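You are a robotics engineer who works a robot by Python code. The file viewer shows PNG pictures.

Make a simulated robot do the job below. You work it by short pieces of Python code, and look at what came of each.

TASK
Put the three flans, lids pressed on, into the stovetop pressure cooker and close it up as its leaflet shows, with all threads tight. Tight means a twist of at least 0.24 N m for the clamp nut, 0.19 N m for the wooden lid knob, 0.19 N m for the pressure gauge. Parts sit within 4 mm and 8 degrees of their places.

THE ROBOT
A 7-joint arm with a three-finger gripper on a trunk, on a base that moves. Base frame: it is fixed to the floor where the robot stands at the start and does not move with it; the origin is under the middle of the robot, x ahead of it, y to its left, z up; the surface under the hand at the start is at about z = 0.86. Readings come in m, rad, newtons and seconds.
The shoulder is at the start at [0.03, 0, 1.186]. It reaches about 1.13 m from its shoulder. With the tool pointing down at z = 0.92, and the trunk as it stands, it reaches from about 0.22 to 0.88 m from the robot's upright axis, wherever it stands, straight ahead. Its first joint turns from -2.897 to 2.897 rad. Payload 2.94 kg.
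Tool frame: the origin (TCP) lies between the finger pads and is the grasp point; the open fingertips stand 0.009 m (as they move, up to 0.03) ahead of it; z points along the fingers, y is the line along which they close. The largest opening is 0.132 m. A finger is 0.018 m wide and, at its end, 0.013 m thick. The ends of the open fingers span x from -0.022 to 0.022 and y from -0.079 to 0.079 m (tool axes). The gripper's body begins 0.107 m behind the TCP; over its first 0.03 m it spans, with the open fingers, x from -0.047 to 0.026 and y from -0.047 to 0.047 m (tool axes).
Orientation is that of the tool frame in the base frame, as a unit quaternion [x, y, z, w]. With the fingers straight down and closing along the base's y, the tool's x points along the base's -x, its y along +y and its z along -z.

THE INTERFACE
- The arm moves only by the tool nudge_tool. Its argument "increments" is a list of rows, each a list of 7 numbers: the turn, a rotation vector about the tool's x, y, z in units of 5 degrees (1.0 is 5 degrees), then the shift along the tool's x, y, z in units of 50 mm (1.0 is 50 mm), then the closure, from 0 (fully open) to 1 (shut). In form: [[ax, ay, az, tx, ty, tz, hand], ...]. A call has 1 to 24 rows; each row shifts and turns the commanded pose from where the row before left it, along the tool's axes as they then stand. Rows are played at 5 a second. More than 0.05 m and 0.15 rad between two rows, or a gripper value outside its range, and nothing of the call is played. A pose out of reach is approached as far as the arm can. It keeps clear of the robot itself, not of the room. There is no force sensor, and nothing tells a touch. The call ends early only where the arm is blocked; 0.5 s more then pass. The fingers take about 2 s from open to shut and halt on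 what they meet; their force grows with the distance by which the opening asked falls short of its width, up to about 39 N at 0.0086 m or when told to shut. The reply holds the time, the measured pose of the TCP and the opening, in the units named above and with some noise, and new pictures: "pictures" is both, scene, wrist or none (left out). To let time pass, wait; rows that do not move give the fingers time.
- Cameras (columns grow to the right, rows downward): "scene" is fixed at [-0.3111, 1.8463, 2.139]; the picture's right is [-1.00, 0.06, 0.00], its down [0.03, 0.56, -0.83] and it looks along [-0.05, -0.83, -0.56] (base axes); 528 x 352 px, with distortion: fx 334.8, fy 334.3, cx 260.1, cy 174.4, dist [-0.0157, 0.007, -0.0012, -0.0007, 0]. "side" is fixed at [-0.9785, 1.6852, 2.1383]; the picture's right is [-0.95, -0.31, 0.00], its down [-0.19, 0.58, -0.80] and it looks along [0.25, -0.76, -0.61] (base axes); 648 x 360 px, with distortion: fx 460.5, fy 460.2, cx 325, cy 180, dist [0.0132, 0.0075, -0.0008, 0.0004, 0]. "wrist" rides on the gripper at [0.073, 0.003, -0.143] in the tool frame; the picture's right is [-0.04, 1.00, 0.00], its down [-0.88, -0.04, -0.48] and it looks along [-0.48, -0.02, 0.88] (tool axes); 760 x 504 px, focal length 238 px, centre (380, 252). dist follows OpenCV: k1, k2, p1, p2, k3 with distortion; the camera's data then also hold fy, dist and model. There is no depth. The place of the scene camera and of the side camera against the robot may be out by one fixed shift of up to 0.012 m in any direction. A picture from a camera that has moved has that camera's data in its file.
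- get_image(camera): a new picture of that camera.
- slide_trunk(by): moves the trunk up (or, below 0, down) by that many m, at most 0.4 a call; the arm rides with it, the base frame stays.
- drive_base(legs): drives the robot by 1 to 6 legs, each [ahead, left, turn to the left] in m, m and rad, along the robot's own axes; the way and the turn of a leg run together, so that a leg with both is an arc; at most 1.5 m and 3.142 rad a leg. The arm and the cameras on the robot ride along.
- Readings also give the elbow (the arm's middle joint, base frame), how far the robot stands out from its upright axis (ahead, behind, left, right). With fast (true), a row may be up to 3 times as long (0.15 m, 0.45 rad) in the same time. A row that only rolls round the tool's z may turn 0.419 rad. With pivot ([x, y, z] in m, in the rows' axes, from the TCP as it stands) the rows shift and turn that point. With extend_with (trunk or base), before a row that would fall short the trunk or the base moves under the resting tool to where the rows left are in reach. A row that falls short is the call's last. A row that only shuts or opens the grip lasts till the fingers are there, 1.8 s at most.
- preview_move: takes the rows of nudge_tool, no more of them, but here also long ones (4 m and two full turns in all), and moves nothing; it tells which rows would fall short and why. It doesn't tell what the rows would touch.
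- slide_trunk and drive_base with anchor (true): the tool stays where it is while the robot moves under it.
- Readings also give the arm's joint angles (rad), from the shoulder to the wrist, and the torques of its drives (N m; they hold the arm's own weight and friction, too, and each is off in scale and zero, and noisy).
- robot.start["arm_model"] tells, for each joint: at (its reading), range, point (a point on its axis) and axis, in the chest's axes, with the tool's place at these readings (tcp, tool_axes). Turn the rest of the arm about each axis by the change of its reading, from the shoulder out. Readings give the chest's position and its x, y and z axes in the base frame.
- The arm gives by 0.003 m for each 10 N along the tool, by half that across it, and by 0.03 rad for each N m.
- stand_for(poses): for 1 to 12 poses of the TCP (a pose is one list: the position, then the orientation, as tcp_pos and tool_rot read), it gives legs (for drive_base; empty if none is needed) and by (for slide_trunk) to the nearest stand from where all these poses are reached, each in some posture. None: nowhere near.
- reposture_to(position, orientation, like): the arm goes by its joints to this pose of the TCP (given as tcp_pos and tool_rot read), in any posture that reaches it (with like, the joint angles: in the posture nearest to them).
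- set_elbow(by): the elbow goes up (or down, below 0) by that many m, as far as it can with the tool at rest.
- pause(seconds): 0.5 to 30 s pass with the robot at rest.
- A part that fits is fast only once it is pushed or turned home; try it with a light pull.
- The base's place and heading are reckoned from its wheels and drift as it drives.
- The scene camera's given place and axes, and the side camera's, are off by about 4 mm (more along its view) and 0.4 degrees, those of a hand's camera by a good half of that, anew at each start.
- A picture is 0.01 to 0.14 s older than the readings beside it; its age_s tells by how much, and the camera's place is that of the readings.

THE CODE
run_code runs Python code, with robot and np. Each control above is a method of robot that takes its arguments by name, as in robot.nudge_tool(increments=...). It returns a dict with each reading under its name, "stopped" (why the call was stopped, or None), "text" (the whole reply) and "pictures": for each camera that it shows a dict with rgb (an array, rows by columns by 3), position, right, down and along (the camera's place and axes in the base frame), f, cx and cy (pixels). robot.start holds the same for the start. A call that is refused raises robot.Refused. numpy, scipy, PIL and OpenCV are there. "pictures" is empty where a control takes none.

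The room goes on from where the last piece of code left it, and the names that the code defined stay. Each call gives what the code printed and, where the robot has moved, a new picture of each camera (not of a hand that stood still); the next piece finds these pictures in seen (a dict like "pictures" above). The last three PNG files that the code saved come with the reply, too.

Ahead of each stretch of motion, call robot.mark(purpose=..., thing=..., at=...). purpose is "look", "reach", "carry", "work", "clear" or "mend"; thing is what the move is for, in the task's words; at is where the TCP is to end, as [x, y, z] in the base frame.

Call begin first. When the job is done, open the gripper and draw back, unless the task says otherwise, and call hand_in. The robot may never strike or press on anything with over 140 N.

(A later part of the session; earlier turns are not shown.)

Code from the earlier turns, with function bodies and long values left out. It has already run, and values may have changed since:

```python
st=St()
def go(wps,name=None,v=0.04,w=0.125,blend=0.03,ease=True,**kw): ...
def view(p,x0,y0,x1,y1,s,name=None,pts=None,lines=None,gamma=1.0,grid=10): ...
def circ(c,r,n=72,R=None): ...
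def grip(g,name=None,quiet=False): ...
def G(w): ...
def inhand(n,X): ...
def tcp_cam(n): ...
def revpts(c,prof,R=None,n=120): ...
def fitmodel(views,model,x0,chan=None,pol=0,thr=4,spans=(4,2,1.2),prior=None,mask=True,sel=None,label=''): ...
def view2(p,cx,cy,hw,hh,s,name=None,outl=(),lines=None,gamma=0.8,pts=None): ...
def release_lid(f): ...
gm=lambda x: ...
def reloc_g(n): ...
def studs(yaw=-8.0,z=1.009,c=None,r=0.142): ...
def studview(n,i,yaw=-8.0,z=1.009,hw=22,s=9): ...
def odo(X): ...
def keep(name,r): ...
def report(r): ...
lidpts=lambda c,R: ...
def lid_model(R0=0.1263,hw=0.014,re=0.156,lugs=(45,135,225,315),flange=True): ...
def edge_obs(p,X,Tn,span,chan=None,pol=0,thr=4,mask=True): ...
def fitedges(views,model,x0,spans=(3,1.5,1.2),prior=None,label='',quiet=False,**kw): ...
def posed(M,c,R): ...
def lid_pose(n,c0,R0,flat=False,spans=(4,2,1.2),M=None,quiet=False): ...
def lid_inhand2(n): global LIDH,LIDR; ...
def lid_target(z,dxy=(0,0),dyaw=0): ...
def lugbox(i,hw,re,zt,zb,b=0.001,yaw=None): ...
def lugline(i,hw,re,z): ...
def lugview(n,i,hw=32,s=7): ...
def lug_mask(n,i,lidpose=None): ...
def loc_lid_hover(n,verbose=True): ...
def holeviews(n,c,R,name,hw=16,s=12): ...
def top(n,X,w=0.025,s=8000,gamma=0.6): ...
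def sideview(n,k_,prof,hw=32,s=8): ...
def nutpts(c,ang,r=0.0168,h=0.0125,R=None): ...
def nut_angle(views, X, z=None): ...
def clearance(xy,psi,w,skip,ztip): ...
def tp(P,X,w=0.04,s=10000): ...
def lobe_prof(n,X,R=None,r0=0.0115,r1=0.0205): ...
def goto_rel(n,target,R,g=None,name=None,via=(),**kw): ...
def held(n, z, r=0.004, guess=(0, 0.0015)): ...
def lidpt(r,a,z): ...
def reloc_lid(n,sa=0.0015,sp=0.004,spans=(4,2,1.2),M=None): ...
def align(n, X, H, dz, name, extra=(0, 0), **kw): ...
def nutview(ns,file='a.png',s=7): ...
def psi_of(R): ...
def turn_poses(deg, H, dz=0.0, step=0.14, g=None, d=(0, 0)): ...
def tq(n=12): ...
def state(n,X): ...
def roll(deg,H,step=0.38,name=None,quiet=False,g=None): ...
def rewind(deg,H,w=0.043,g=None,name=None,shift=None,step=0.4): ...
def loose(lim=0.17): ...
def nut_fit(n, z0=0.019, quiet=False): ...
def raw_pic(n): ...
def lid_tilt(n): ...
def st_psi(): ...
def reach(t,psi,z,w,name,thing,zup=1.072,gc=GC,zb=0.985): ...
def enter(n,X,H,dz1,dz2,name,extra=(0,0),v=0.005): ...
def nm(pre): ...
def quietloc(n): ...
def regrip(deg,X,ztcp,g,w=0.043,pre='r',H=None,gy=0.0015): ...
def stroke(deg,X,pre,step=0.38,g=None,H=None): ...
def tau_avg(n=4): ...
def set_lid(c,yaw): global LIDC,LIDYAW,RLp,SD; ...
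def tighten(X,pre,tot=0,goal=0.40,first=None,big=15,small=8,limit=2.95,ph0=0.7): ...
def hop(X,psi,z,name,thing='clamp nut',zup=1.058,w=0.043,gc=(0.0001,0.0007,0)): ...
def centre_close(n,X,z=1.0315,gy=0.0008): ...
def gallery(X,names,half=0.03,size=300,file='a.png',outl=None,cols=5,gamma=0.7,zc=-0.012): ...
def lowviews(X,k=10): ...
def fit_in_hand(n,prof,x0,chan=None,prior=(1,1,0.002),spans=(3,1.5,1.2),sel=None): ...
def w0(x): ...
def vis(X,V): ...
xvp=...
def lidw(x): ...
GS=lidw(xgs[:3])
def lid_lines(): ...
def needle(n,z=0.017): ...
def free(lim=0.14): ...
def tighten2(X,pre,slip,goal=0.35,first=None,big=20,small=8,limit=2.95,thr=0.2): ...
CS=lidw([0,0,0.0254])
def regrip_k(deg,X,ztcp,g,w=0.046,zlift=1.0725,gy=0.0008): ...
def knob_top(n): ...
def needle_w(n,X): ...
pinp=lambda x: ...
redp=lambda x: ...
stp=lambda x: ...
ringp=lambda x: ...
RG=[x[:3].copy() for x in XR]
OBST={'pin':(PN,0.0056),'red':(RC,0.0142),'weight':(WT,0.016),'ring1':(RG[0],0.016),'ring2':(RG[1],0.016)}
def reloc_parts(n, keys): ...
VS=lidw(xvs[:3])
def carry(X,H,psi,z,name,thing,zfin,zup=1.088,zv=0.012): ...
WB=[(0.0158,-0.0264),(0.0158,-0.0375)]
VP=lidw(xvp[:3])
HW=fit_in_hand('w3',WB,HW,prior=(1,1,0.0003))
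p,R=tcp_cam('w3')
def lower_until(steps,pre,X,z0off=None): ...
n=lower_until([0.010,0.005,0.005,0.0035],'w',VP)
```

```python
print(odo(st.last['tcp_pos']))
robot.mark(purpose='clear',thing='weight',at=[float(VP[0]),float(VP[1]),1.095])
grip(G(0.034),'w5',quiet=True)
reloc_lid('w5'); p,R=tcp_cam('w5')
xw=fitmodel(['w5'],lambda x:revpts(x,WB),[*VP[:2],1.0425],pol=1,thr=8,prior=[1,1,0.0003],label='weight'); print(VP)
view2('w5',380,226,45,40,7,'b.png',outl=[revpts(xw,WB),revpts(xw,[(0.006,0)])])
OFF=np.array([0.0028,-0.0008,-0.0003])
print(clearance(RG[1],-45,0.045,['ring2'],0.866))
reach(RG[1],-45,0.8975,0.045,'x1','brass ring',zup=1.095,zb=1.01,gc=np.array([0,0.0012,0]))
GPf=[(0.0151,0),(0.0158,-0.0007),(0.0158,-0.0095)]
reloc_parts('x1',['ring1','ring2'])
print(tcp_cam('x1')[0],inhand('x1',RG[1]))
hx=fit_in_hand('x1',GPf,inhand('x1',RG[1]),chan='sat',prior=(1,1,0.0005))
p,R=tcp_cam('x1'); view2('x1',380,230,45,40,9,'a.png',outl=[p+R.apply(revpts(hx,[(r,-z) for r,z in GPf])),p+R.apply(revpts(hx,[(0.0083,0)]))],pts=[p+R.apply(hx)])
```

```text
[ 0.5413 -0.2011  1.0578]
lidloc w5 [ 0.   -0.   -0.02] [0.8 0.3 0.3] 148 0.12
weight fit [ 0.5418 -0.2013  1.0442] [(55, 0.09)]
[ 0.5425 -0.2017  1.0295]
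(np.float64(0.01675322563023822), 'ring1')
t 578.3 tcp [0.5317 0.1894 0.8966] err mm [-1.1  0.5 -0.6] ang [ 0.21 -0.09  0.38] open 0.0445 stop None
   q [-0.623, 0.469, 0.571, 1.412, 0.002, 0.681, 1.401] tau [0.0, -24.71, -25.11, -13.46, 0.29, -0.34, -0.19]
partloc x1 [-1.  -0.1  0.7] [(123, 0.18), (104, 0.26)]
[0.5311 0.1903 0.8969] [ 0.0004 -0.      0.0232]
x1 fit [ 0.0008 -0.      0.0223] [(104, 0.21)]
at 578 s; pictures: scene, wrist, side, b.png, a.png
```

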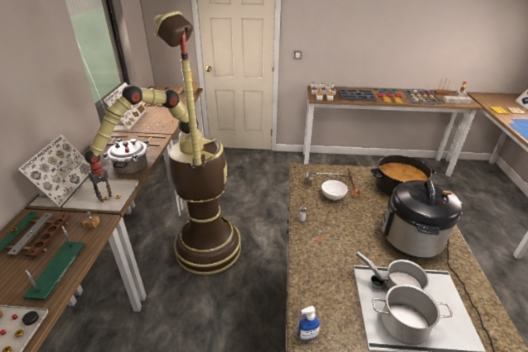

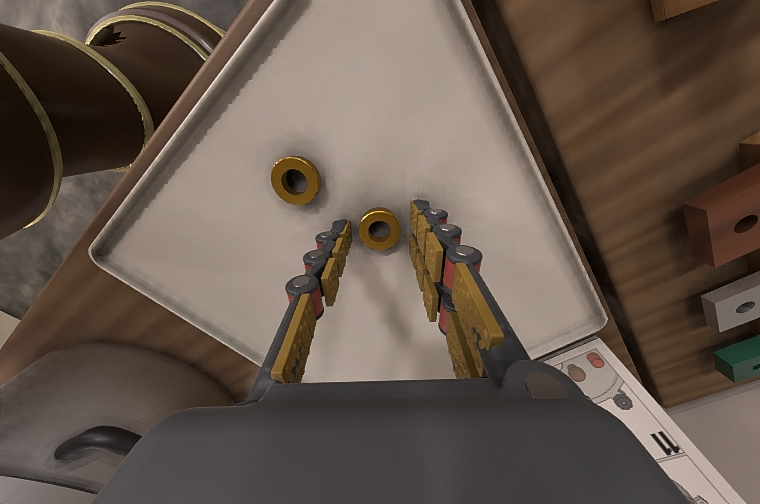

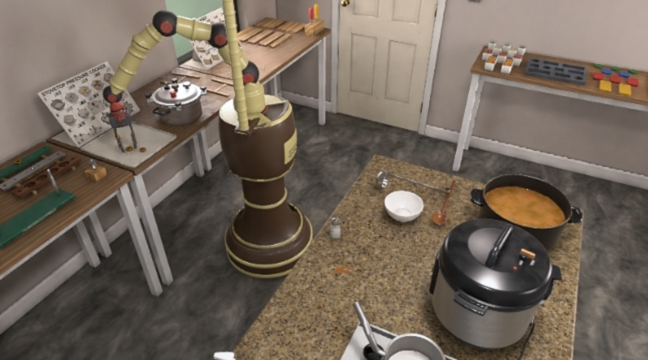

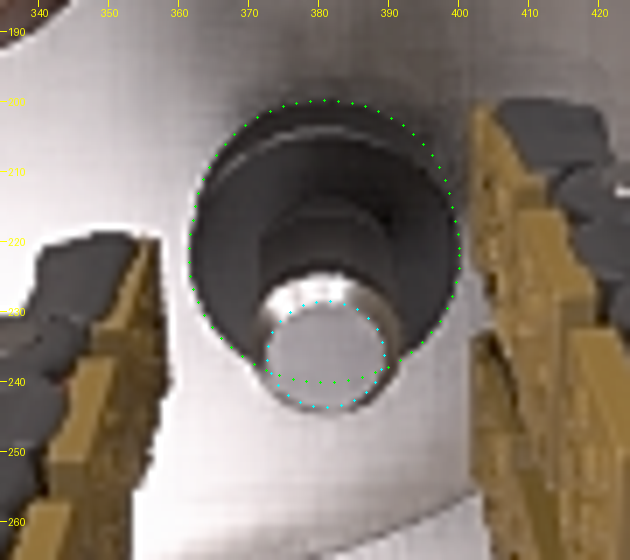

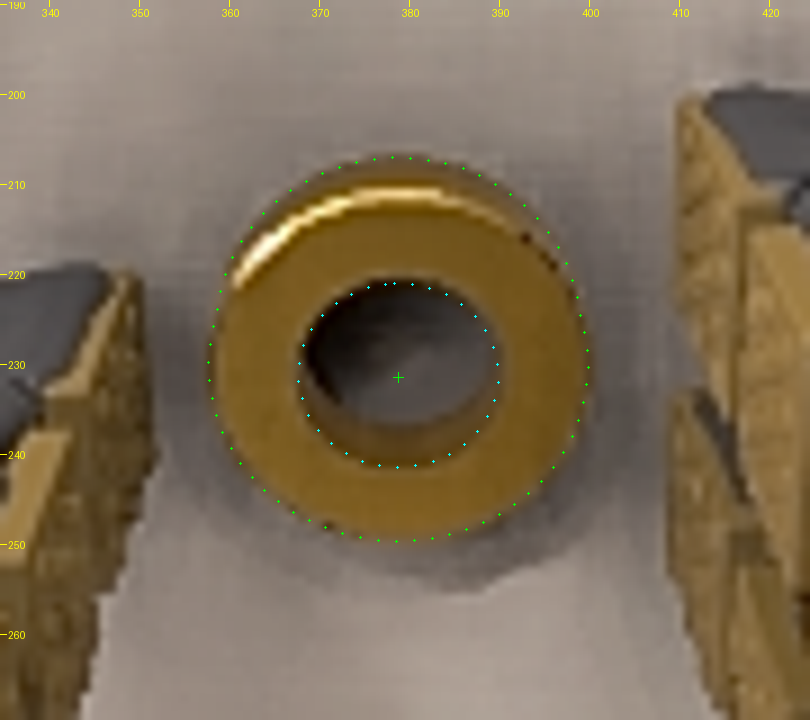

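```python
grip(1.0,'x2')
HR=fit_in_hand('x2',GPf,[0.0005,0.0012,0.023],chan='sat',prior=(1,1,0.0002))
OBST.pop('ring2')
WS=np.array([0.5421,-0.2015,1.0428])
OFF=np.array([0.0008,-0.0002,-0.0003])
carry(WS,HR,-45,1.0805,'x3','brass ring',1.049,zup=1.10,zv=0.012)
reloc_lid('x3'); print(tcp_cam('x3')[0],'stem in hand',inhand('x3',WS),st.p)
HR=fit_in_hand('x3',GPf,HR,chan='sat',prior=(1,1,0.0002))
p,R=tcp_cam('x3'); view2('x3',380,225,45,40,10,'a.png',outl=[p+R.apply(revpts(HR,[(r,-z) for r,z in GPf])),p+R.apply(revpts(HR,[(0.0086,0)])),revpts(WS,WB)],lines=[circ(WS,0.006)])
```

```text
t 579.5 tcp [0.5317 0.1895 0.8965] err mm [-1.1  0.6 -0.7] ang [0.   0.   0.38] open 0.03 stop None
   q [-0.623, 0.471, 0.569, 1.408, 0.002, 0.686, 1.401] tau [-0.26, -24.81, -25.64, -13.36, 0.29, -0.31, -0.18]
x2 fit [-0.0008  0.0017  0.0246] [(52, 0.18)]
t 583.2 tcp [ 0.5413 -0.202   1.0803] err mm [0.2 0.3 0.1] ang [0.04 0.11 0.38] open 0.03 stop None
   q [0.065, 0.03, 0.51, 1.709, 0.002, 0.89, 0.714] tau [-0.54, -16.97, -23.93, -16.14, 0.33, -0.26, -0.18]
lidloc x3 [-0.   -0.01 -0.04] [ 0.3  0.3 -0.2] 153 0.11
[ 0.5402 -0.2025  1.0809] stem in hand [-0.0007  0.002   0.0381] [ 0.5411 -0.2023  1.0802]
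x3 fit [-0.0033  0.0016  0.0286] [(55, 0.14)]
at 583 s; pictures: scene, wrist, side, a.png
```

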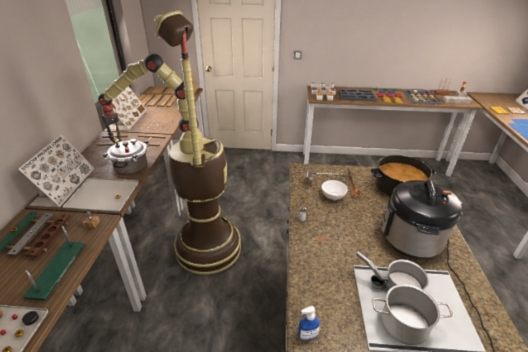

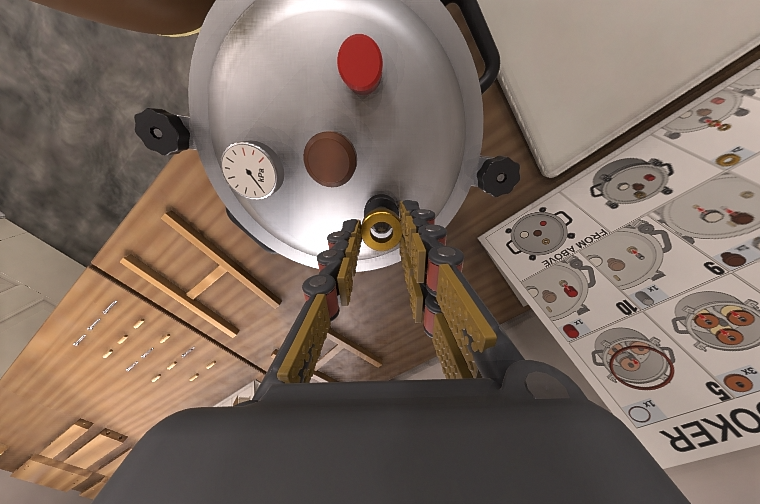

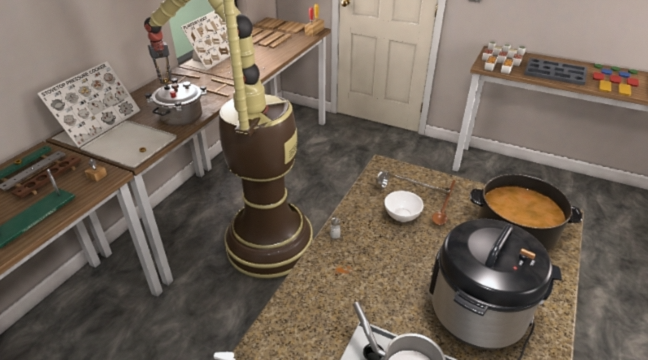

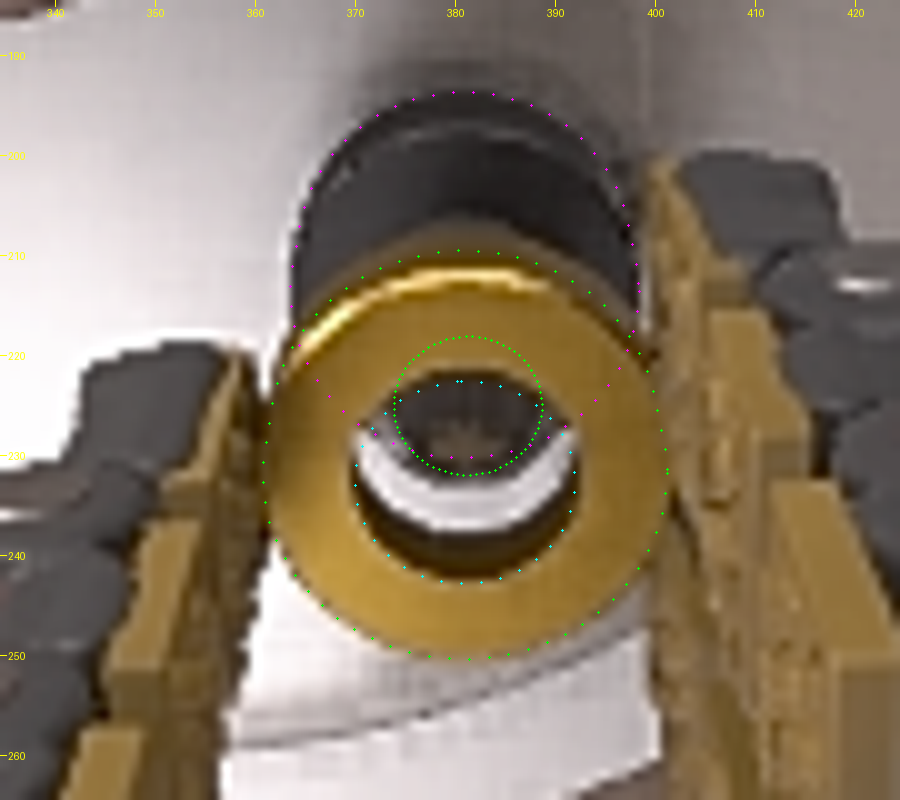

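```python
HR=np.array([-0.0001,0.0017,0.023])
enter('x3',WS,HR+[-0.0002,0.0001,0.0095],0.003,0.008,'x4',v=0.004)
reloc_lid('x4'); print(tcp_cam('x4')[0],'stem in hand',inhand('x4',WS),st.p)
nutview(['x3','x4'])
```

```text
move [ 0.4 -0.1  0. ]
t 584.3 tcp [ 0.5399 -0.2041  1.0702] err mm [-1.6 -1.7  1. ] ang [0.04 0.11 0.38] open 0.03 stop None
   q [0.065, 0.037, 0.522, 1.714, 0.002, 0.866, 0.714] tau [-0.63, -17.58, -23.92, -15.29, 0.34, -0.19, -0.18]
lidloc x4 [-0.01 -0.   -0.04] [0.3 1.1 0.1] 153 0.12
[ 0.5396 -0.2022  1.0697] stem in hand [-0.0013  0.0022  0.0269] [ 0.5415 -0.2024  1.0692]
at 584 s; pictures: scene, wrist, side, a.png
```

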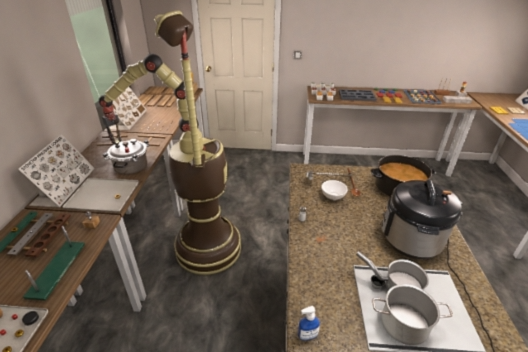

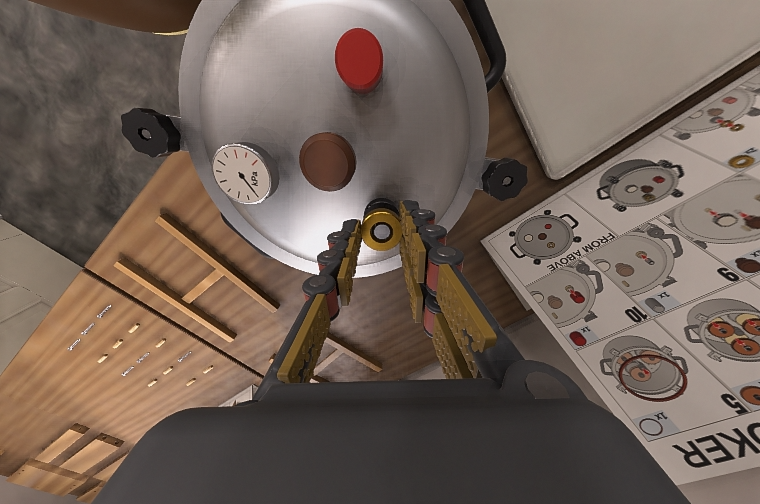

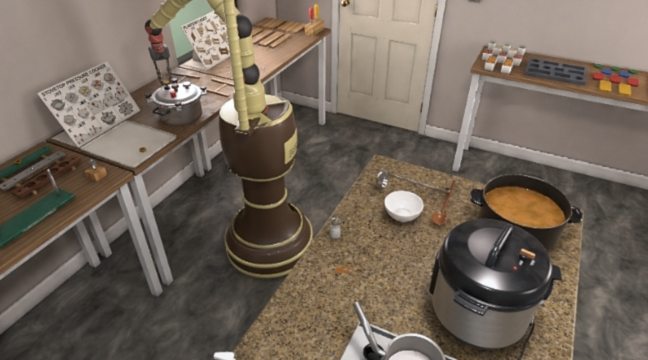

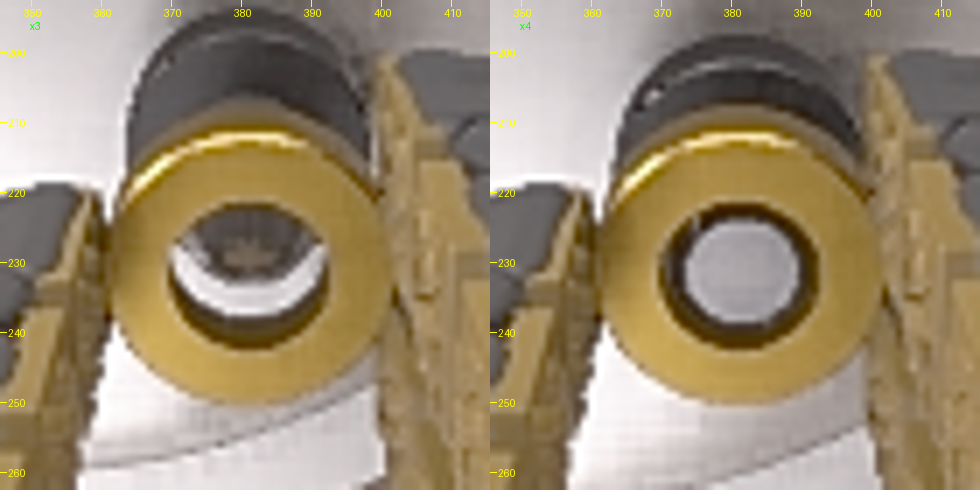

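```python
d=st.R.apply([-0.0008,0.0003,0])
go([(st.p+d+[0,0,-0.004],),(st.p+d+[0,0,-0.0208],)],'x5',v=0.007,blend=0.002)
reloc_lid('x5'); print(tcp_cam('x5')[0],'stem in hand',inhand('x5',WS),st.p)
nutview(['x4','x5'])
```

```text
t 585.3 tcp [ 0.5428 -0.2036  1.0515] err mm [ 0.5 -0.8  3.1] ang [0.04 0.11 0.38] open 0.03 stop None
   q [0.065, 0.059, 0.539, 1.712, 0.003, 0.827, 0.714] tau [-1.49, -15.89, -22.34, -14.45, 0.41, -0.47, -0.21]
lidloc x5 [ 0.    0.   -0.05] [0.1 0.9 1.1] 145 0.17
[ 0.5413 -0.203   1.0505] stem in hand [0.0005 0.0016 0.0077] [ 0.5423 -0.2028  1.0484]
at 585 s; pictures: scene, wrist, side, a.png
```

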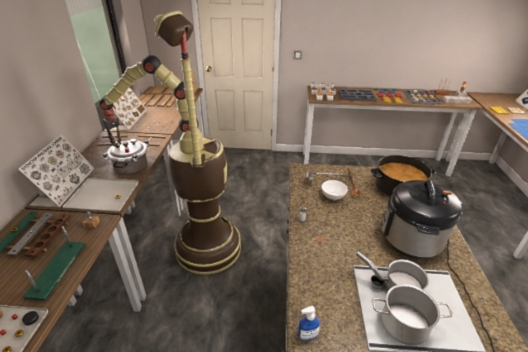

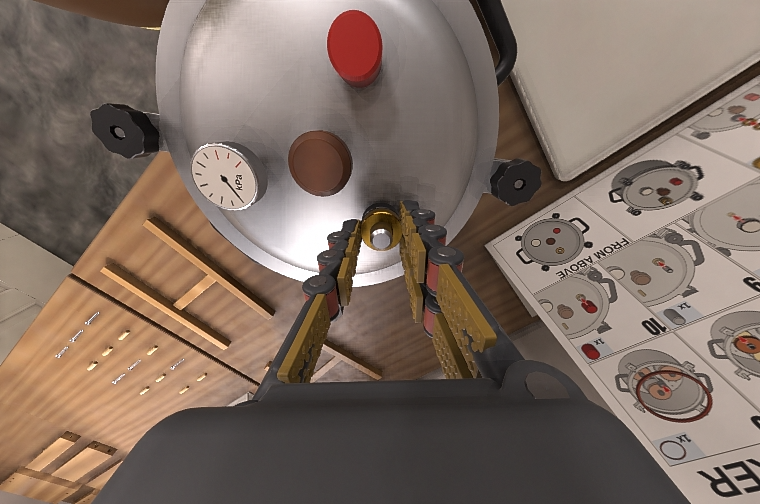

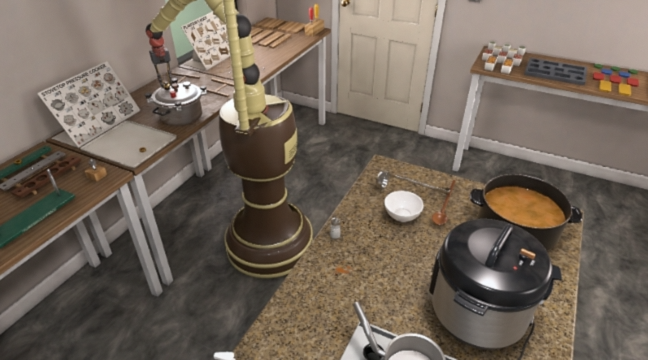

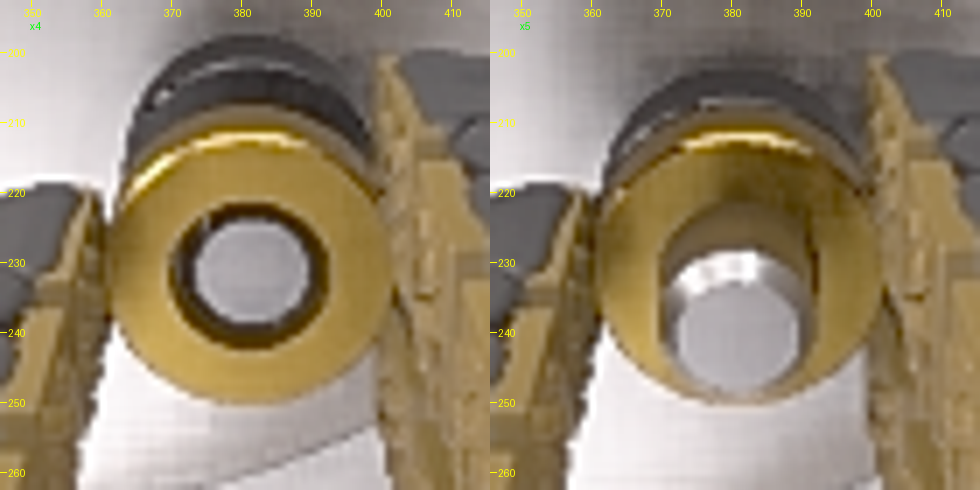

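```python
robot.mark(purpose='clear',thing='brass ring',at=[float(WS[0]),float(WS[1]),1.095])
grip(G(0.044),'x6',quiet=True); reloc_lid('x6')
OFF=np.array([0.0018,-0.0012,0.0])
reach(RG[0],-45,0.8973,0.045,'y1','brass ring',zup=1.095,zb=1.01,gc=np.array([0,0.0015,0]))
reloc_parts('y1',['ring1'])
print(tcp_cam('y1')[0],inhand('y1',RG[0]))
nutview(['x5','x6','y1'])
```

```text
lidloc x6 [ 0.    0.01 -0.04] [-1.4  0.2  0.3] 137 0.19
t 589.8 tcp [0.465  0.1757 0.8976] err mm [0.3 0.2 0.3] ang [0.04 0.11 0.38] open 0.0441 stop None
   q [-0.672, 0.337, 0.639, 1.566, 0.002, 0.597, 1.452] tau [-0.52, -22.04, -23.98, -11.65, 0.26, -0.47, -0.22]
partloc y1 [-1.5 -1.  -0.8] [(101, 0.27)]
[0.4642 0.1759 0.8965] [0.0015 0.0013 0.023 ]
at 590 s; pictures: scene, wrist, side, a.png
```

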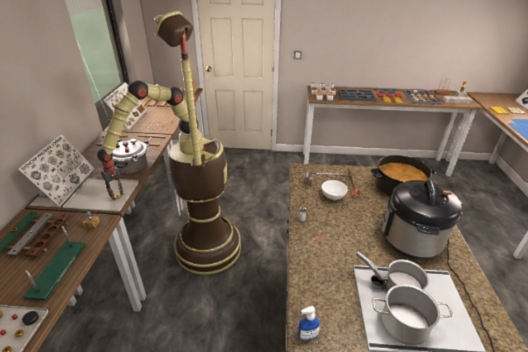

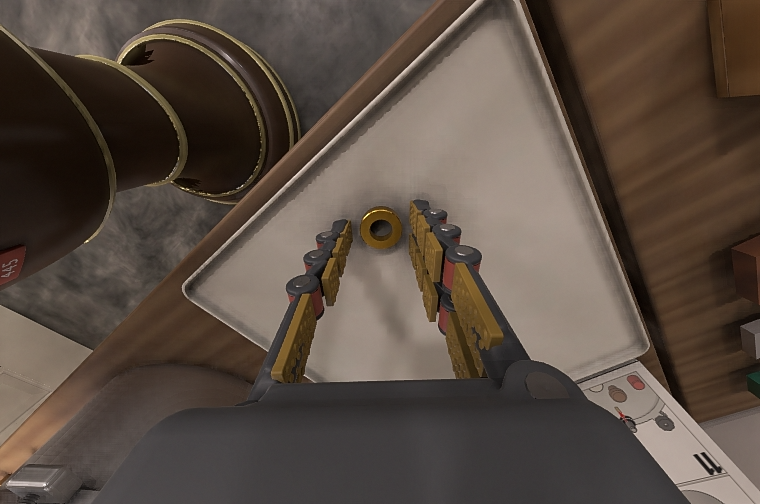

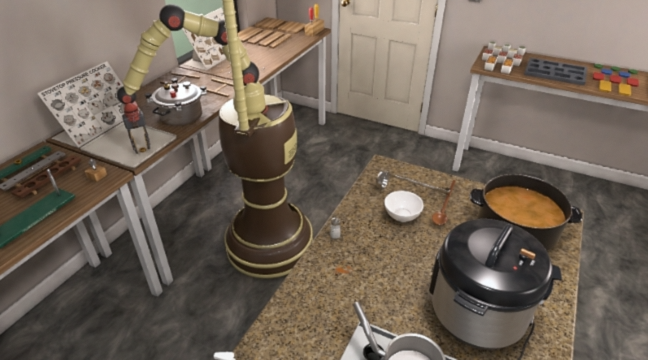

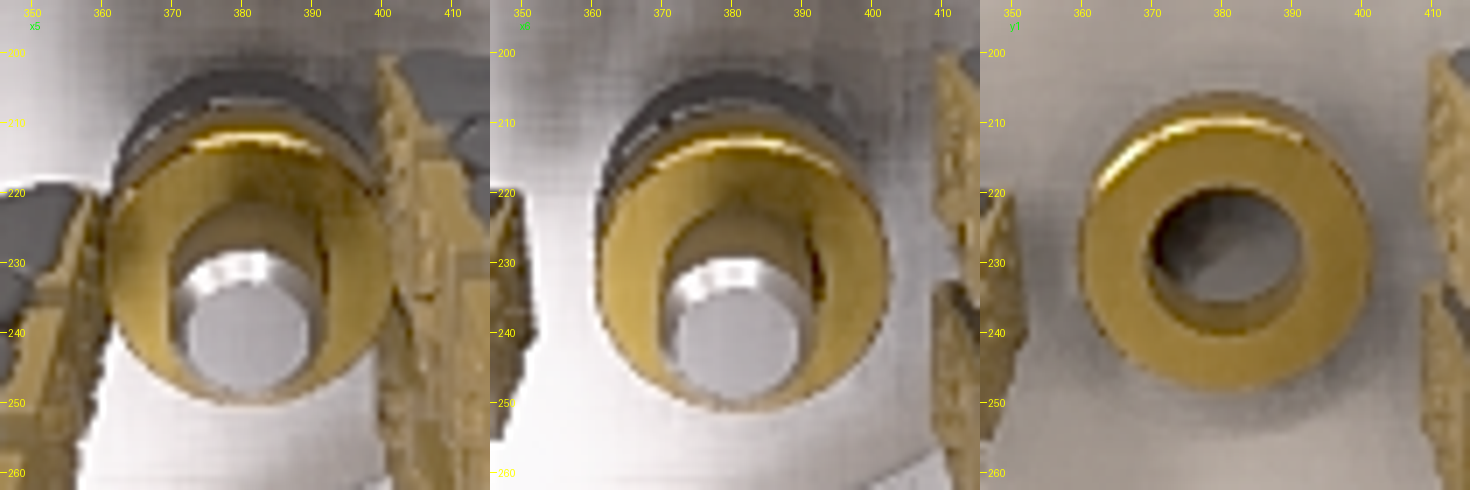

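```python
grip(1.0,'y2')
def ring_hole(n,z=0.0235):
    p,R=tcp_cam(n)
    x=fitmodel([n],lambda x:p+R.apply(revpts([x[0],x[1],z],[(x[2],0)])),[0.0008,0.0016,0.0086],chan='sat',spans=(2.5,1.5,1.2),label=n,mask=False,sel=lambda P_,N:N[:,1]<0.4)
    return np.array([x[0],x[1],z])
HR=ring_hole('y2'); ring_hole('x3'); ring_hole('x2')
WS=np.array([0.5417,-0.2016,1.0436])
OFF=np.array([0.0012,-0.0001,-0.0003])
carry(WS,HR,-45,1.0815,'y3','brass ring',1.06,zup=1.10,zv=0.012)
reloc_lid('y3'); print(tcp_cam('y3')[0],'stem in hand',inhand('y3',WS),st.p)
HR2=ring_hole('y3')
p,R=tcp_cam('y3'); view2('y3',380,225,45,40,10,'a.png',outl=[p+R.apply(revpts(HR,[(r,-z) for r,z in GPf])),p+R.apply(revpts(HR,[(0.0086,0)])),revpts(WS,WB)],lines=[circ(WS,0.006)])
nutview(['x3','y2','y3'],'b.png')
```

```text
t 591.0 tcp [0.4651 0.1757 0.8973] err mm [0.4 0.2 0. ] ang [-0.15 -0.06  0.38] open 0.03 stop None
   q [-0.674, 0.339, 0.639, 1.564, -0.003, 0.597, 1.457] tau [-0.78, -21.64, -25.18, -12.46, 0.33, -0.32, -0.11]
y2 fit [0.0002 0.0022 0.0074] [(30, 0.14)]
x3 fit [-0.0004  0.0017  0.0078] [(28, 0.2)]
x2 fit [-0.0005  0.002   0.0077] [(33, 0.18)]
t 594.6 tcp [ 0.5402 -0.2046  1.0819] err mm [-1.3 -1.2  0.7] ang [-0.21  0.09  0.49] open 0.03 stop None
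   q [0.066, 0.028, 0.51, 1.71, -0.003, 0.892, 0.716] tau [0.29, -17.39, -23.78, -15.32, 0.32, -0.23, -0.17]
lidloc y3 [ 0.   -0.   -0.03] [-0.7  0.4  0.7] 151 0.12
[ 0.5398 -0.2039  1.0819] stem in hand [0.0004 0.0031 0.0383] [ 0.5414 -0.2034  1.0812]
y3 fit [0.     0.0016 0.0077] [(29, 0.14)]
at 595 s; pictures: scene, wrist, side, a.png, b.png
```

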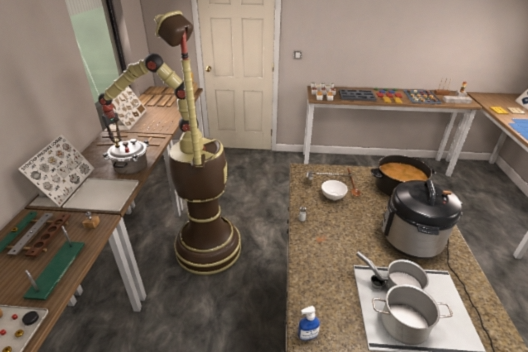

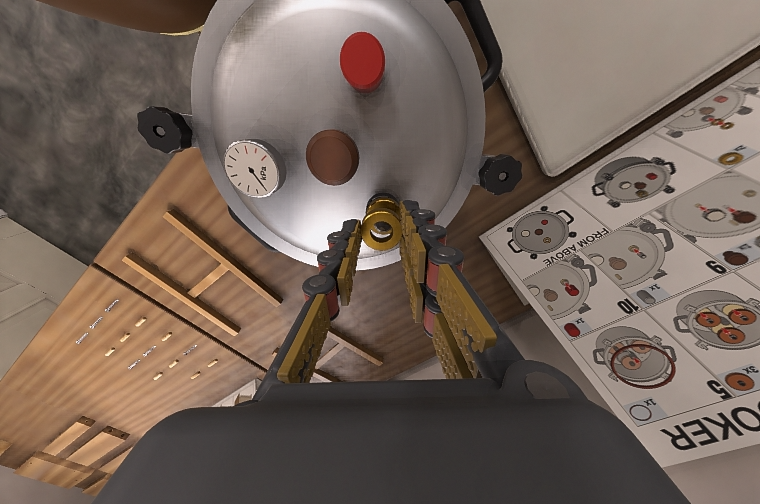

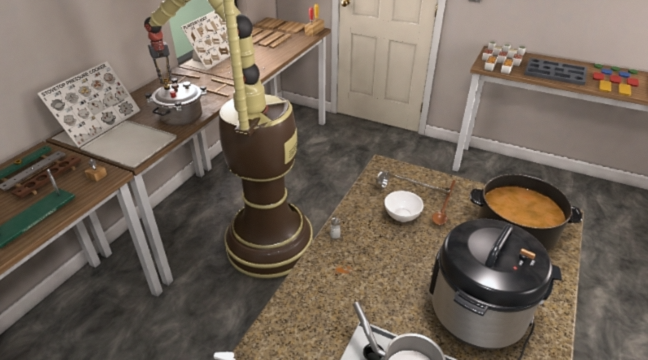

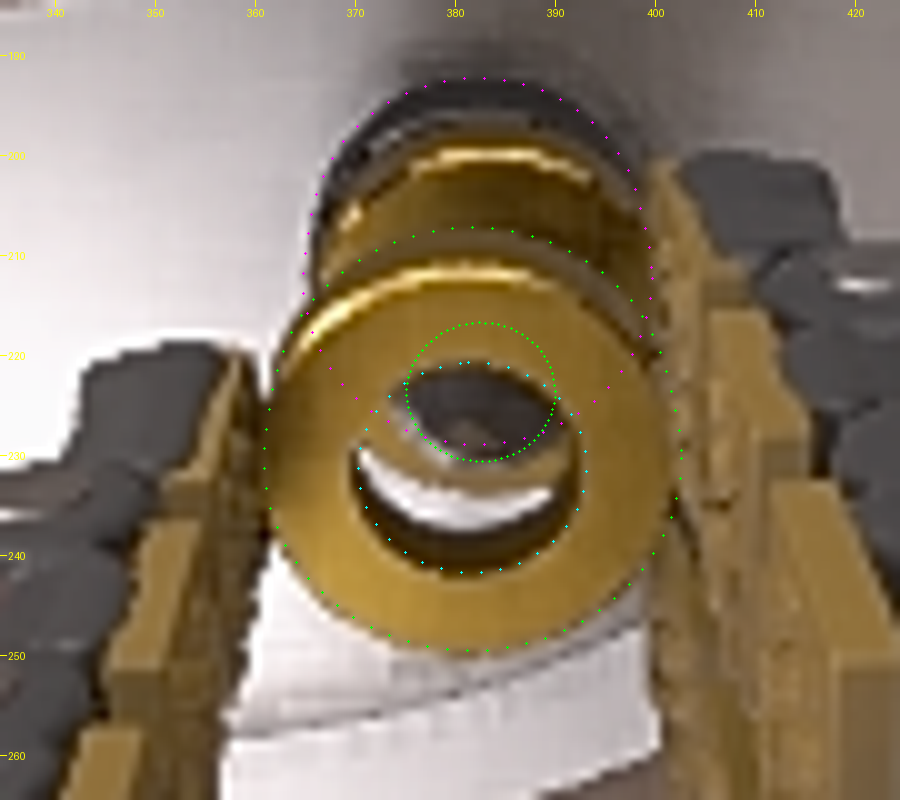

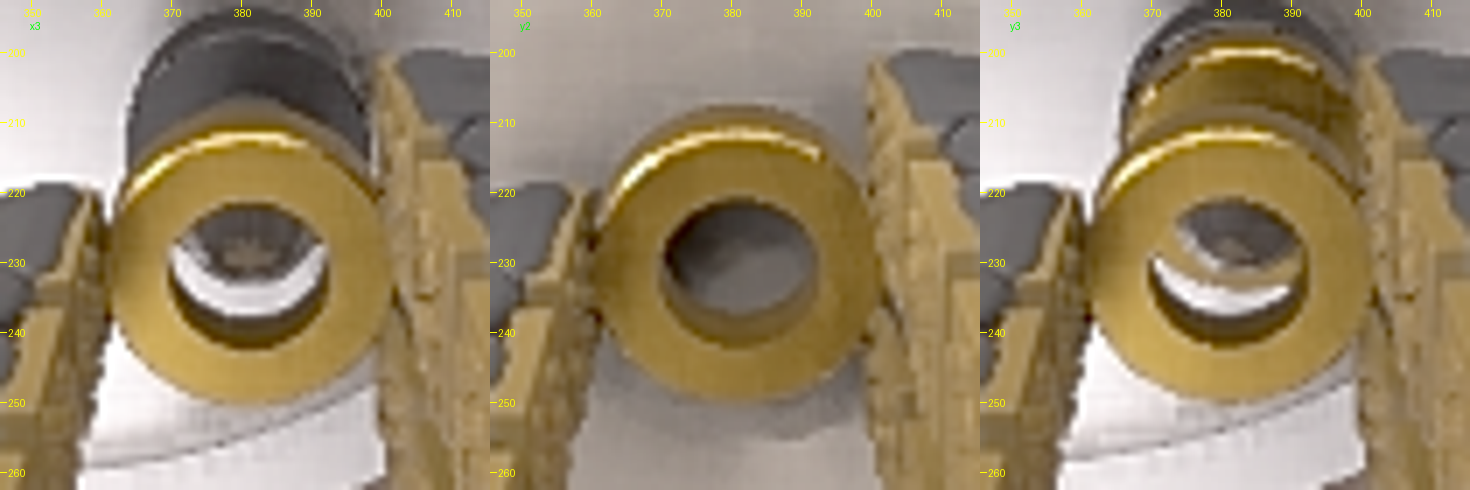

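```python
print(WS, HR2, st.p)
print(inhand('y3',WS))
```

```text
[ 0.5417 -0.2016  1.0436] [0.     0.0016 0.0235] [ 0.5414 -0.2034  1.0812]
[0.0004 0.0031 0.0383]
at 595 s; pictures: none, as the robot has not moved
```

```python
robot.mark(purpose='carry',thing='brass ring',at=[0.5417,-0.2016,1.058])
r=enter('y3',WS,HR2+[0,0.0002,0.0095],0.003,0.008,'y4',v=0.004)
reloc_lid('y4')
print(tcp_cam('y4')[0], st.p, inhand('y4',WS))
nutview(['y3','y4'],'a.png')
view('y4',280,130,480,330,4,gamma=0.7).save('b.png')
```

```text
move [0.6 1.2 0. ]
t 595.6 tcp [ 0.5404 -0.2032  1.0709] err mm [-1.7 -1.   0.7] ang [-0.11  0.04  0.49] open 0.03 stop None
   q [0.063, 0.038, 0.52, 1.712, -0.002, 0.867, 0.719] tau [-0.59, -17.67, -23.98, -15.31, 0.28, -0.34, -0.09]
lidloc y4 [-0.01 -0.01 -0.04] [ 0.1 -0.7  0.8] 152 0.11
[ 0.5405 -0.2025  1.0706] [ 0.542  -0.2022  1.0702] [-0.0001  0.0015  0.027 ]
at 596 s; pictures: scene, wrist, side, a.png, b.png
```

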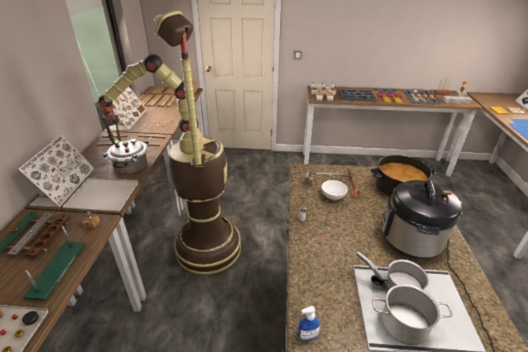

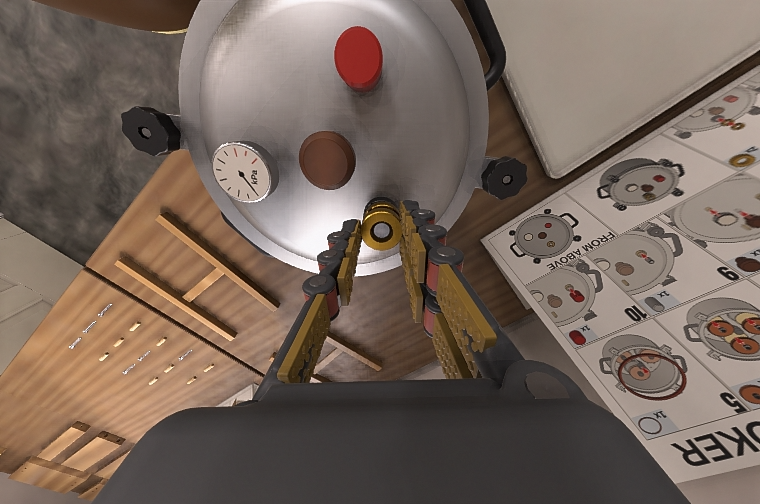

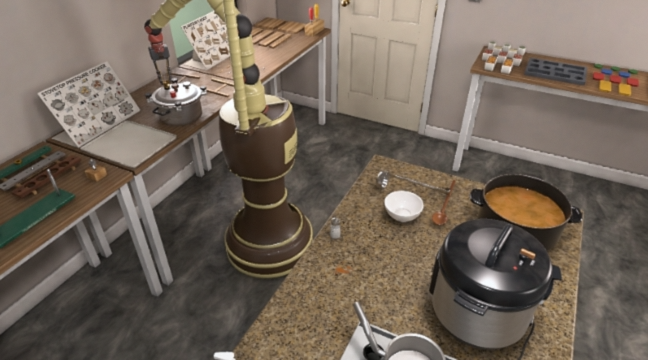

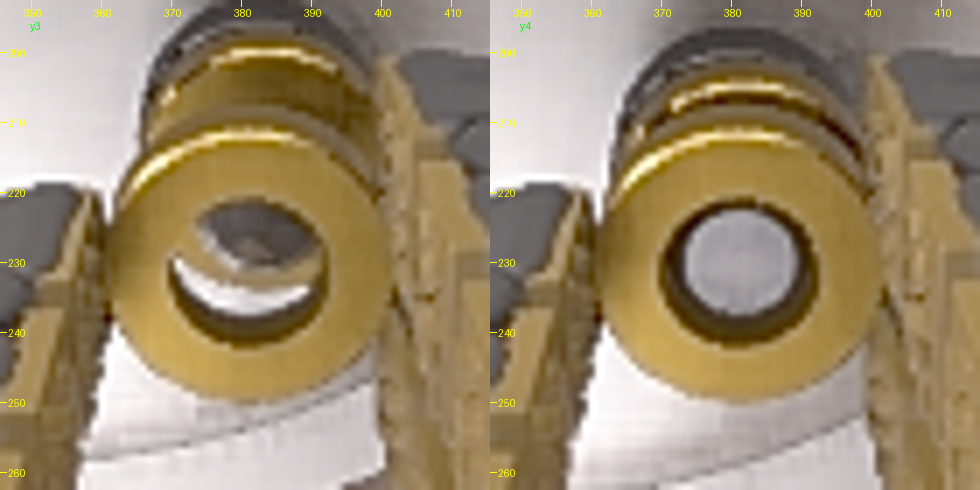

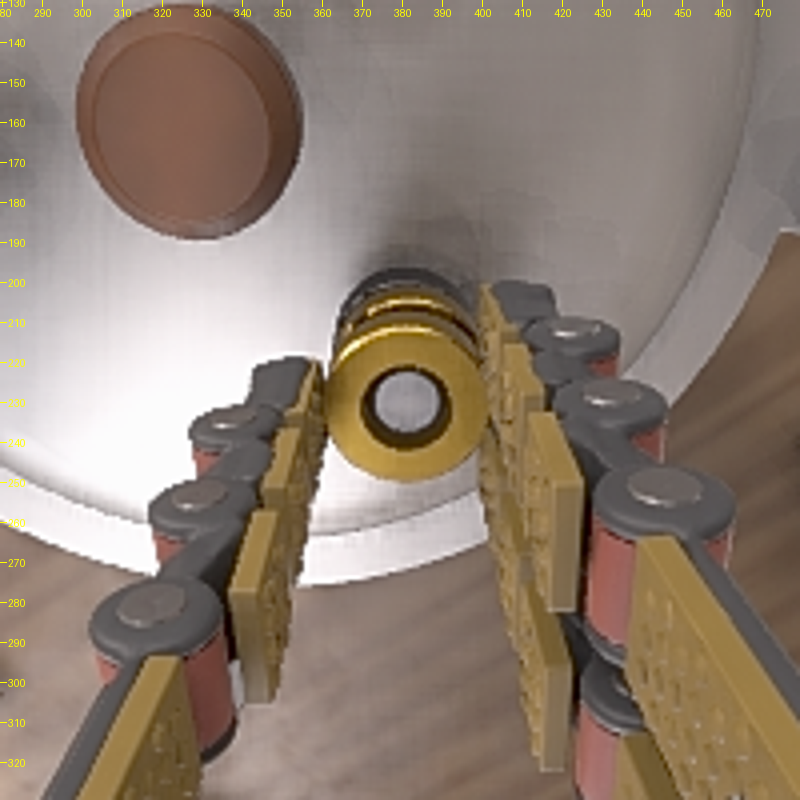

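```python
r=go([(np.r_[st.p[:2],1.058],)],'y5',v=0.005)
reloc_lid('y5')
print(tcp_cam('y5')[0], st.p, inhand('y5',WS))
nutview(['y4','y5'],'a.png')
view('y5',280,130,480,330,4,gamma=0.7).save('b.png')
```

```text
t 596.7 tcp [ 0.5428 -0.2027  1.0613] err mm [ 0.7 -0.5  3.3] ang [-0.09 -0.21  0.23] open 0.03 stop None
   q [0.063, 0.049, 0.531, 1.71, -0.002, 0.846, 0.719] tau [-1.2, -16.23, -21.07, -13.15, 0.48, -0.19, -0.13]
lidloc y5 [ 0.01 -0.01 -0.03] [-0.4  2.   0.1] 152 0.11
[ 0.542  -0.203   1.0608] [ 0.542  -0.2022  1.058 ] [0.0013 0.0008 0.0171]
at 597 s; pictures: scene, wrist, side, a.png, b.png
```

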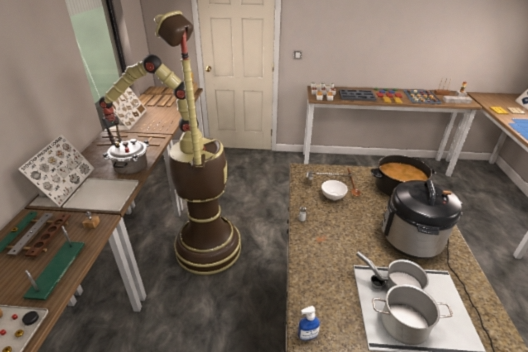

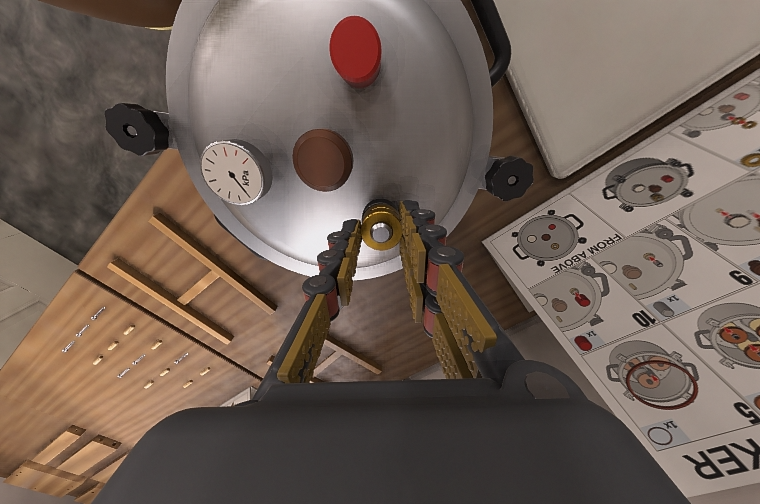

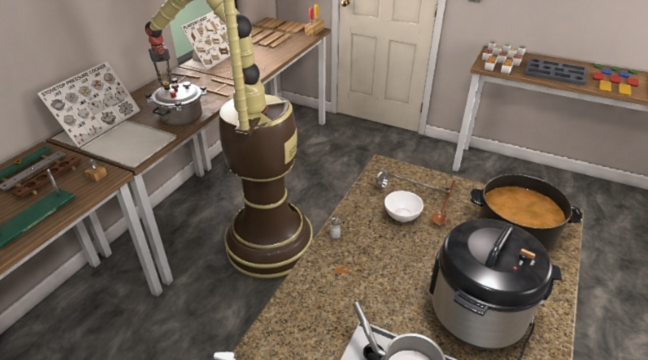

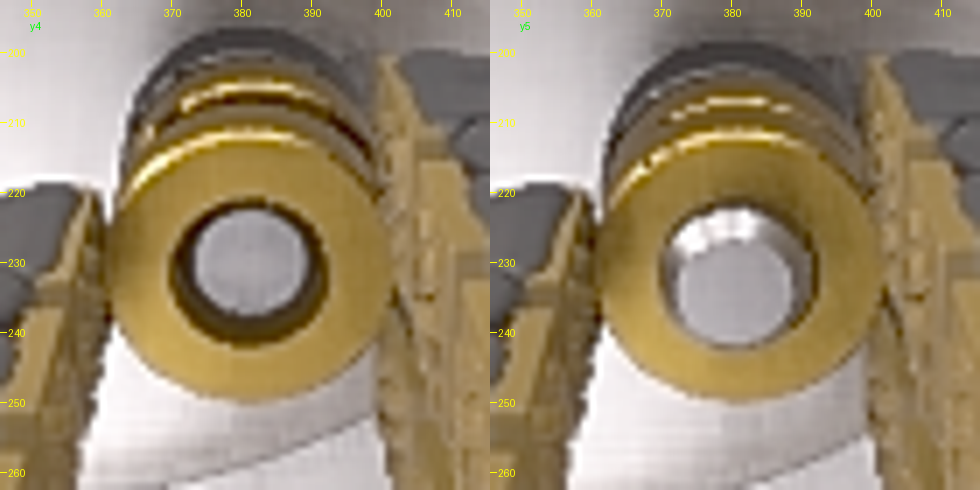

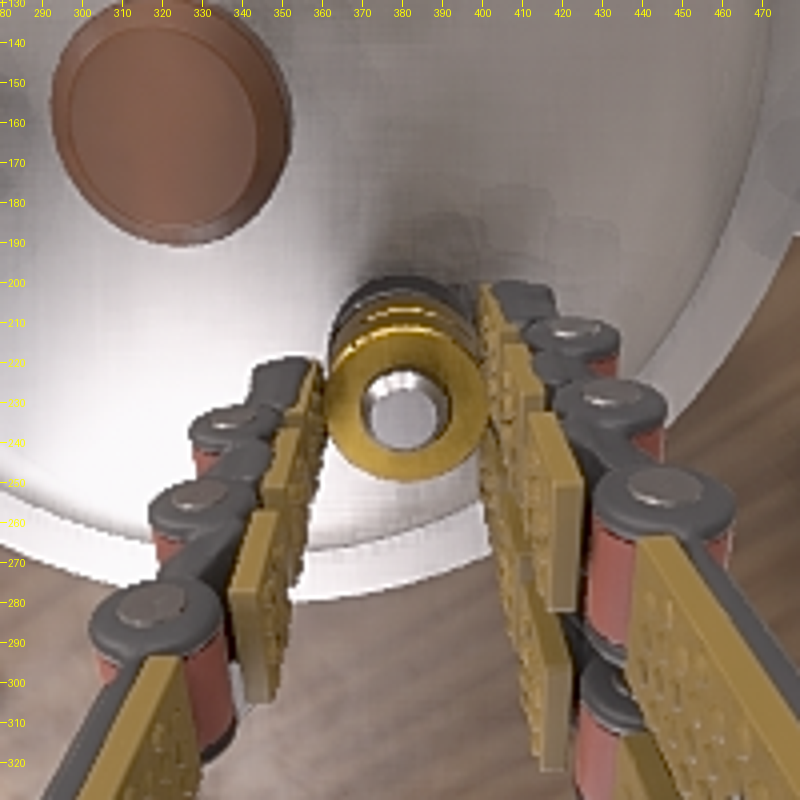

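```python
robot.mark(purpose='clear',thing='brass ring',at=[0.542,-0.2022,1.17])
r=grip(G(0.044),'y6')
reloc_lid('y6')
nutview(['y5','y6'],'a.png')
```

```text
t 597.8 tcp [ 0.5407 -0.2023  1.0587] err mm [-1.4 -0.1  0.7] ang [-0.09 -0.21  0.23] open 0.0441 stop None
   q [0.061, 0.049, 0.532, 1.714, -0.003, 0.843, 0.723] tau [-1.09, -16.9, -23.6, -15.59, 0.2, -0.22, -0.11]
lidloc y6 [-0.   -0.01 -0.05] [ 0.5  0.4 -0.1] 148 0.12
at 598 s; pictures: scene, wrist, side, a.png
```

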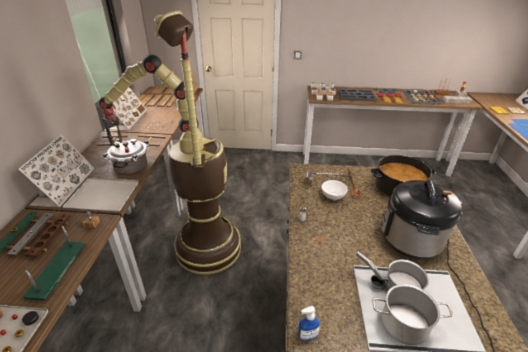

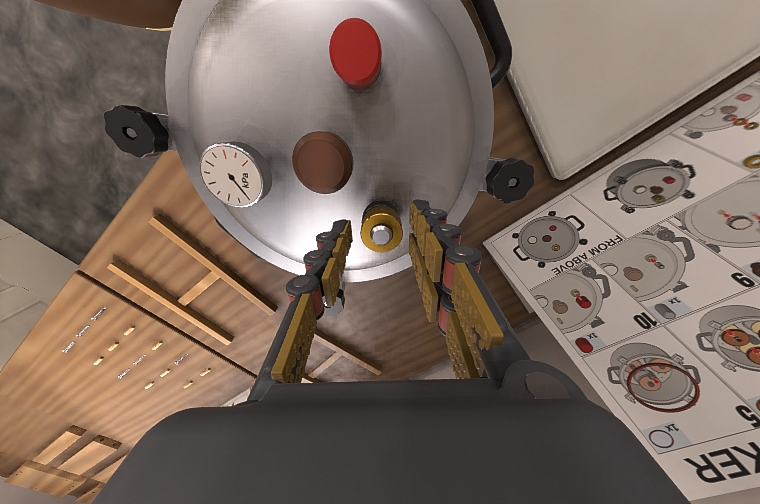

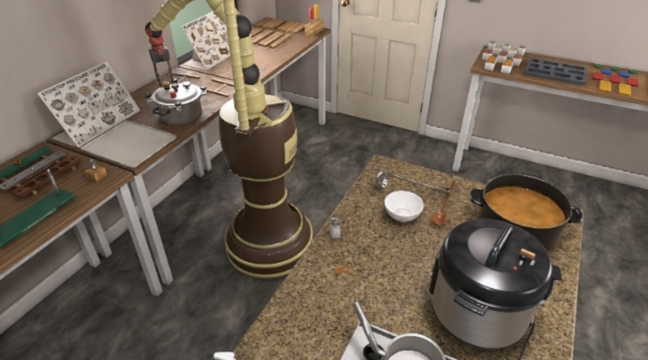

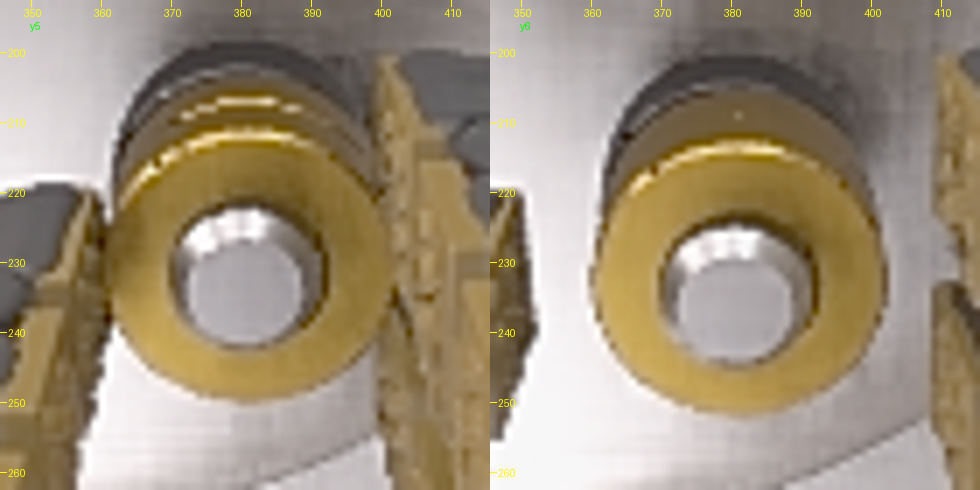

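```python
robot.mark(purpose='clear',thing='brass ring',at=[0.542,-0.2022,1.19])
r=go([(np.r_[st.p[:2],1.095],None,G(0.044)),(np.r_[st.p[:2],1.19],None,0.0)],'z0',v=0.022)
reloc_lid('z0')
print(tcp_cam('z0')[0])
try: print('needle',needle_w('z0',np.r_[GS[:2],1.038]))
except Exception as e: print(e)
view('z0',250,60,510,280,4,gamma=0.8).save('a.png')
```

```text
t 599.7 tcp [ 0.5418 -0.2036  1.1905] err mm [-0.3 -1.4  0.5] ang [-0.04 -0.11 -0.02] open 0.1317 stop None
   q [0.065, -0.026, 0.398, 1.642, 0.0, 1.124, 0.723] tau [-0.42, -16.01, -22.65, -17.14, 0.27, -0.29, -0.17]
lidloc z0 [ 0.    0.   -0.04] [0.1 0.3 0.9] 253 0.11
[ 0.5409 -0.2029  1.191 ]
needle (array([ 0.4425, -0.2398,  1.038 ]), 341.50000000000006)
at 600 s; pictures: scene, wrist, side, a.png
```

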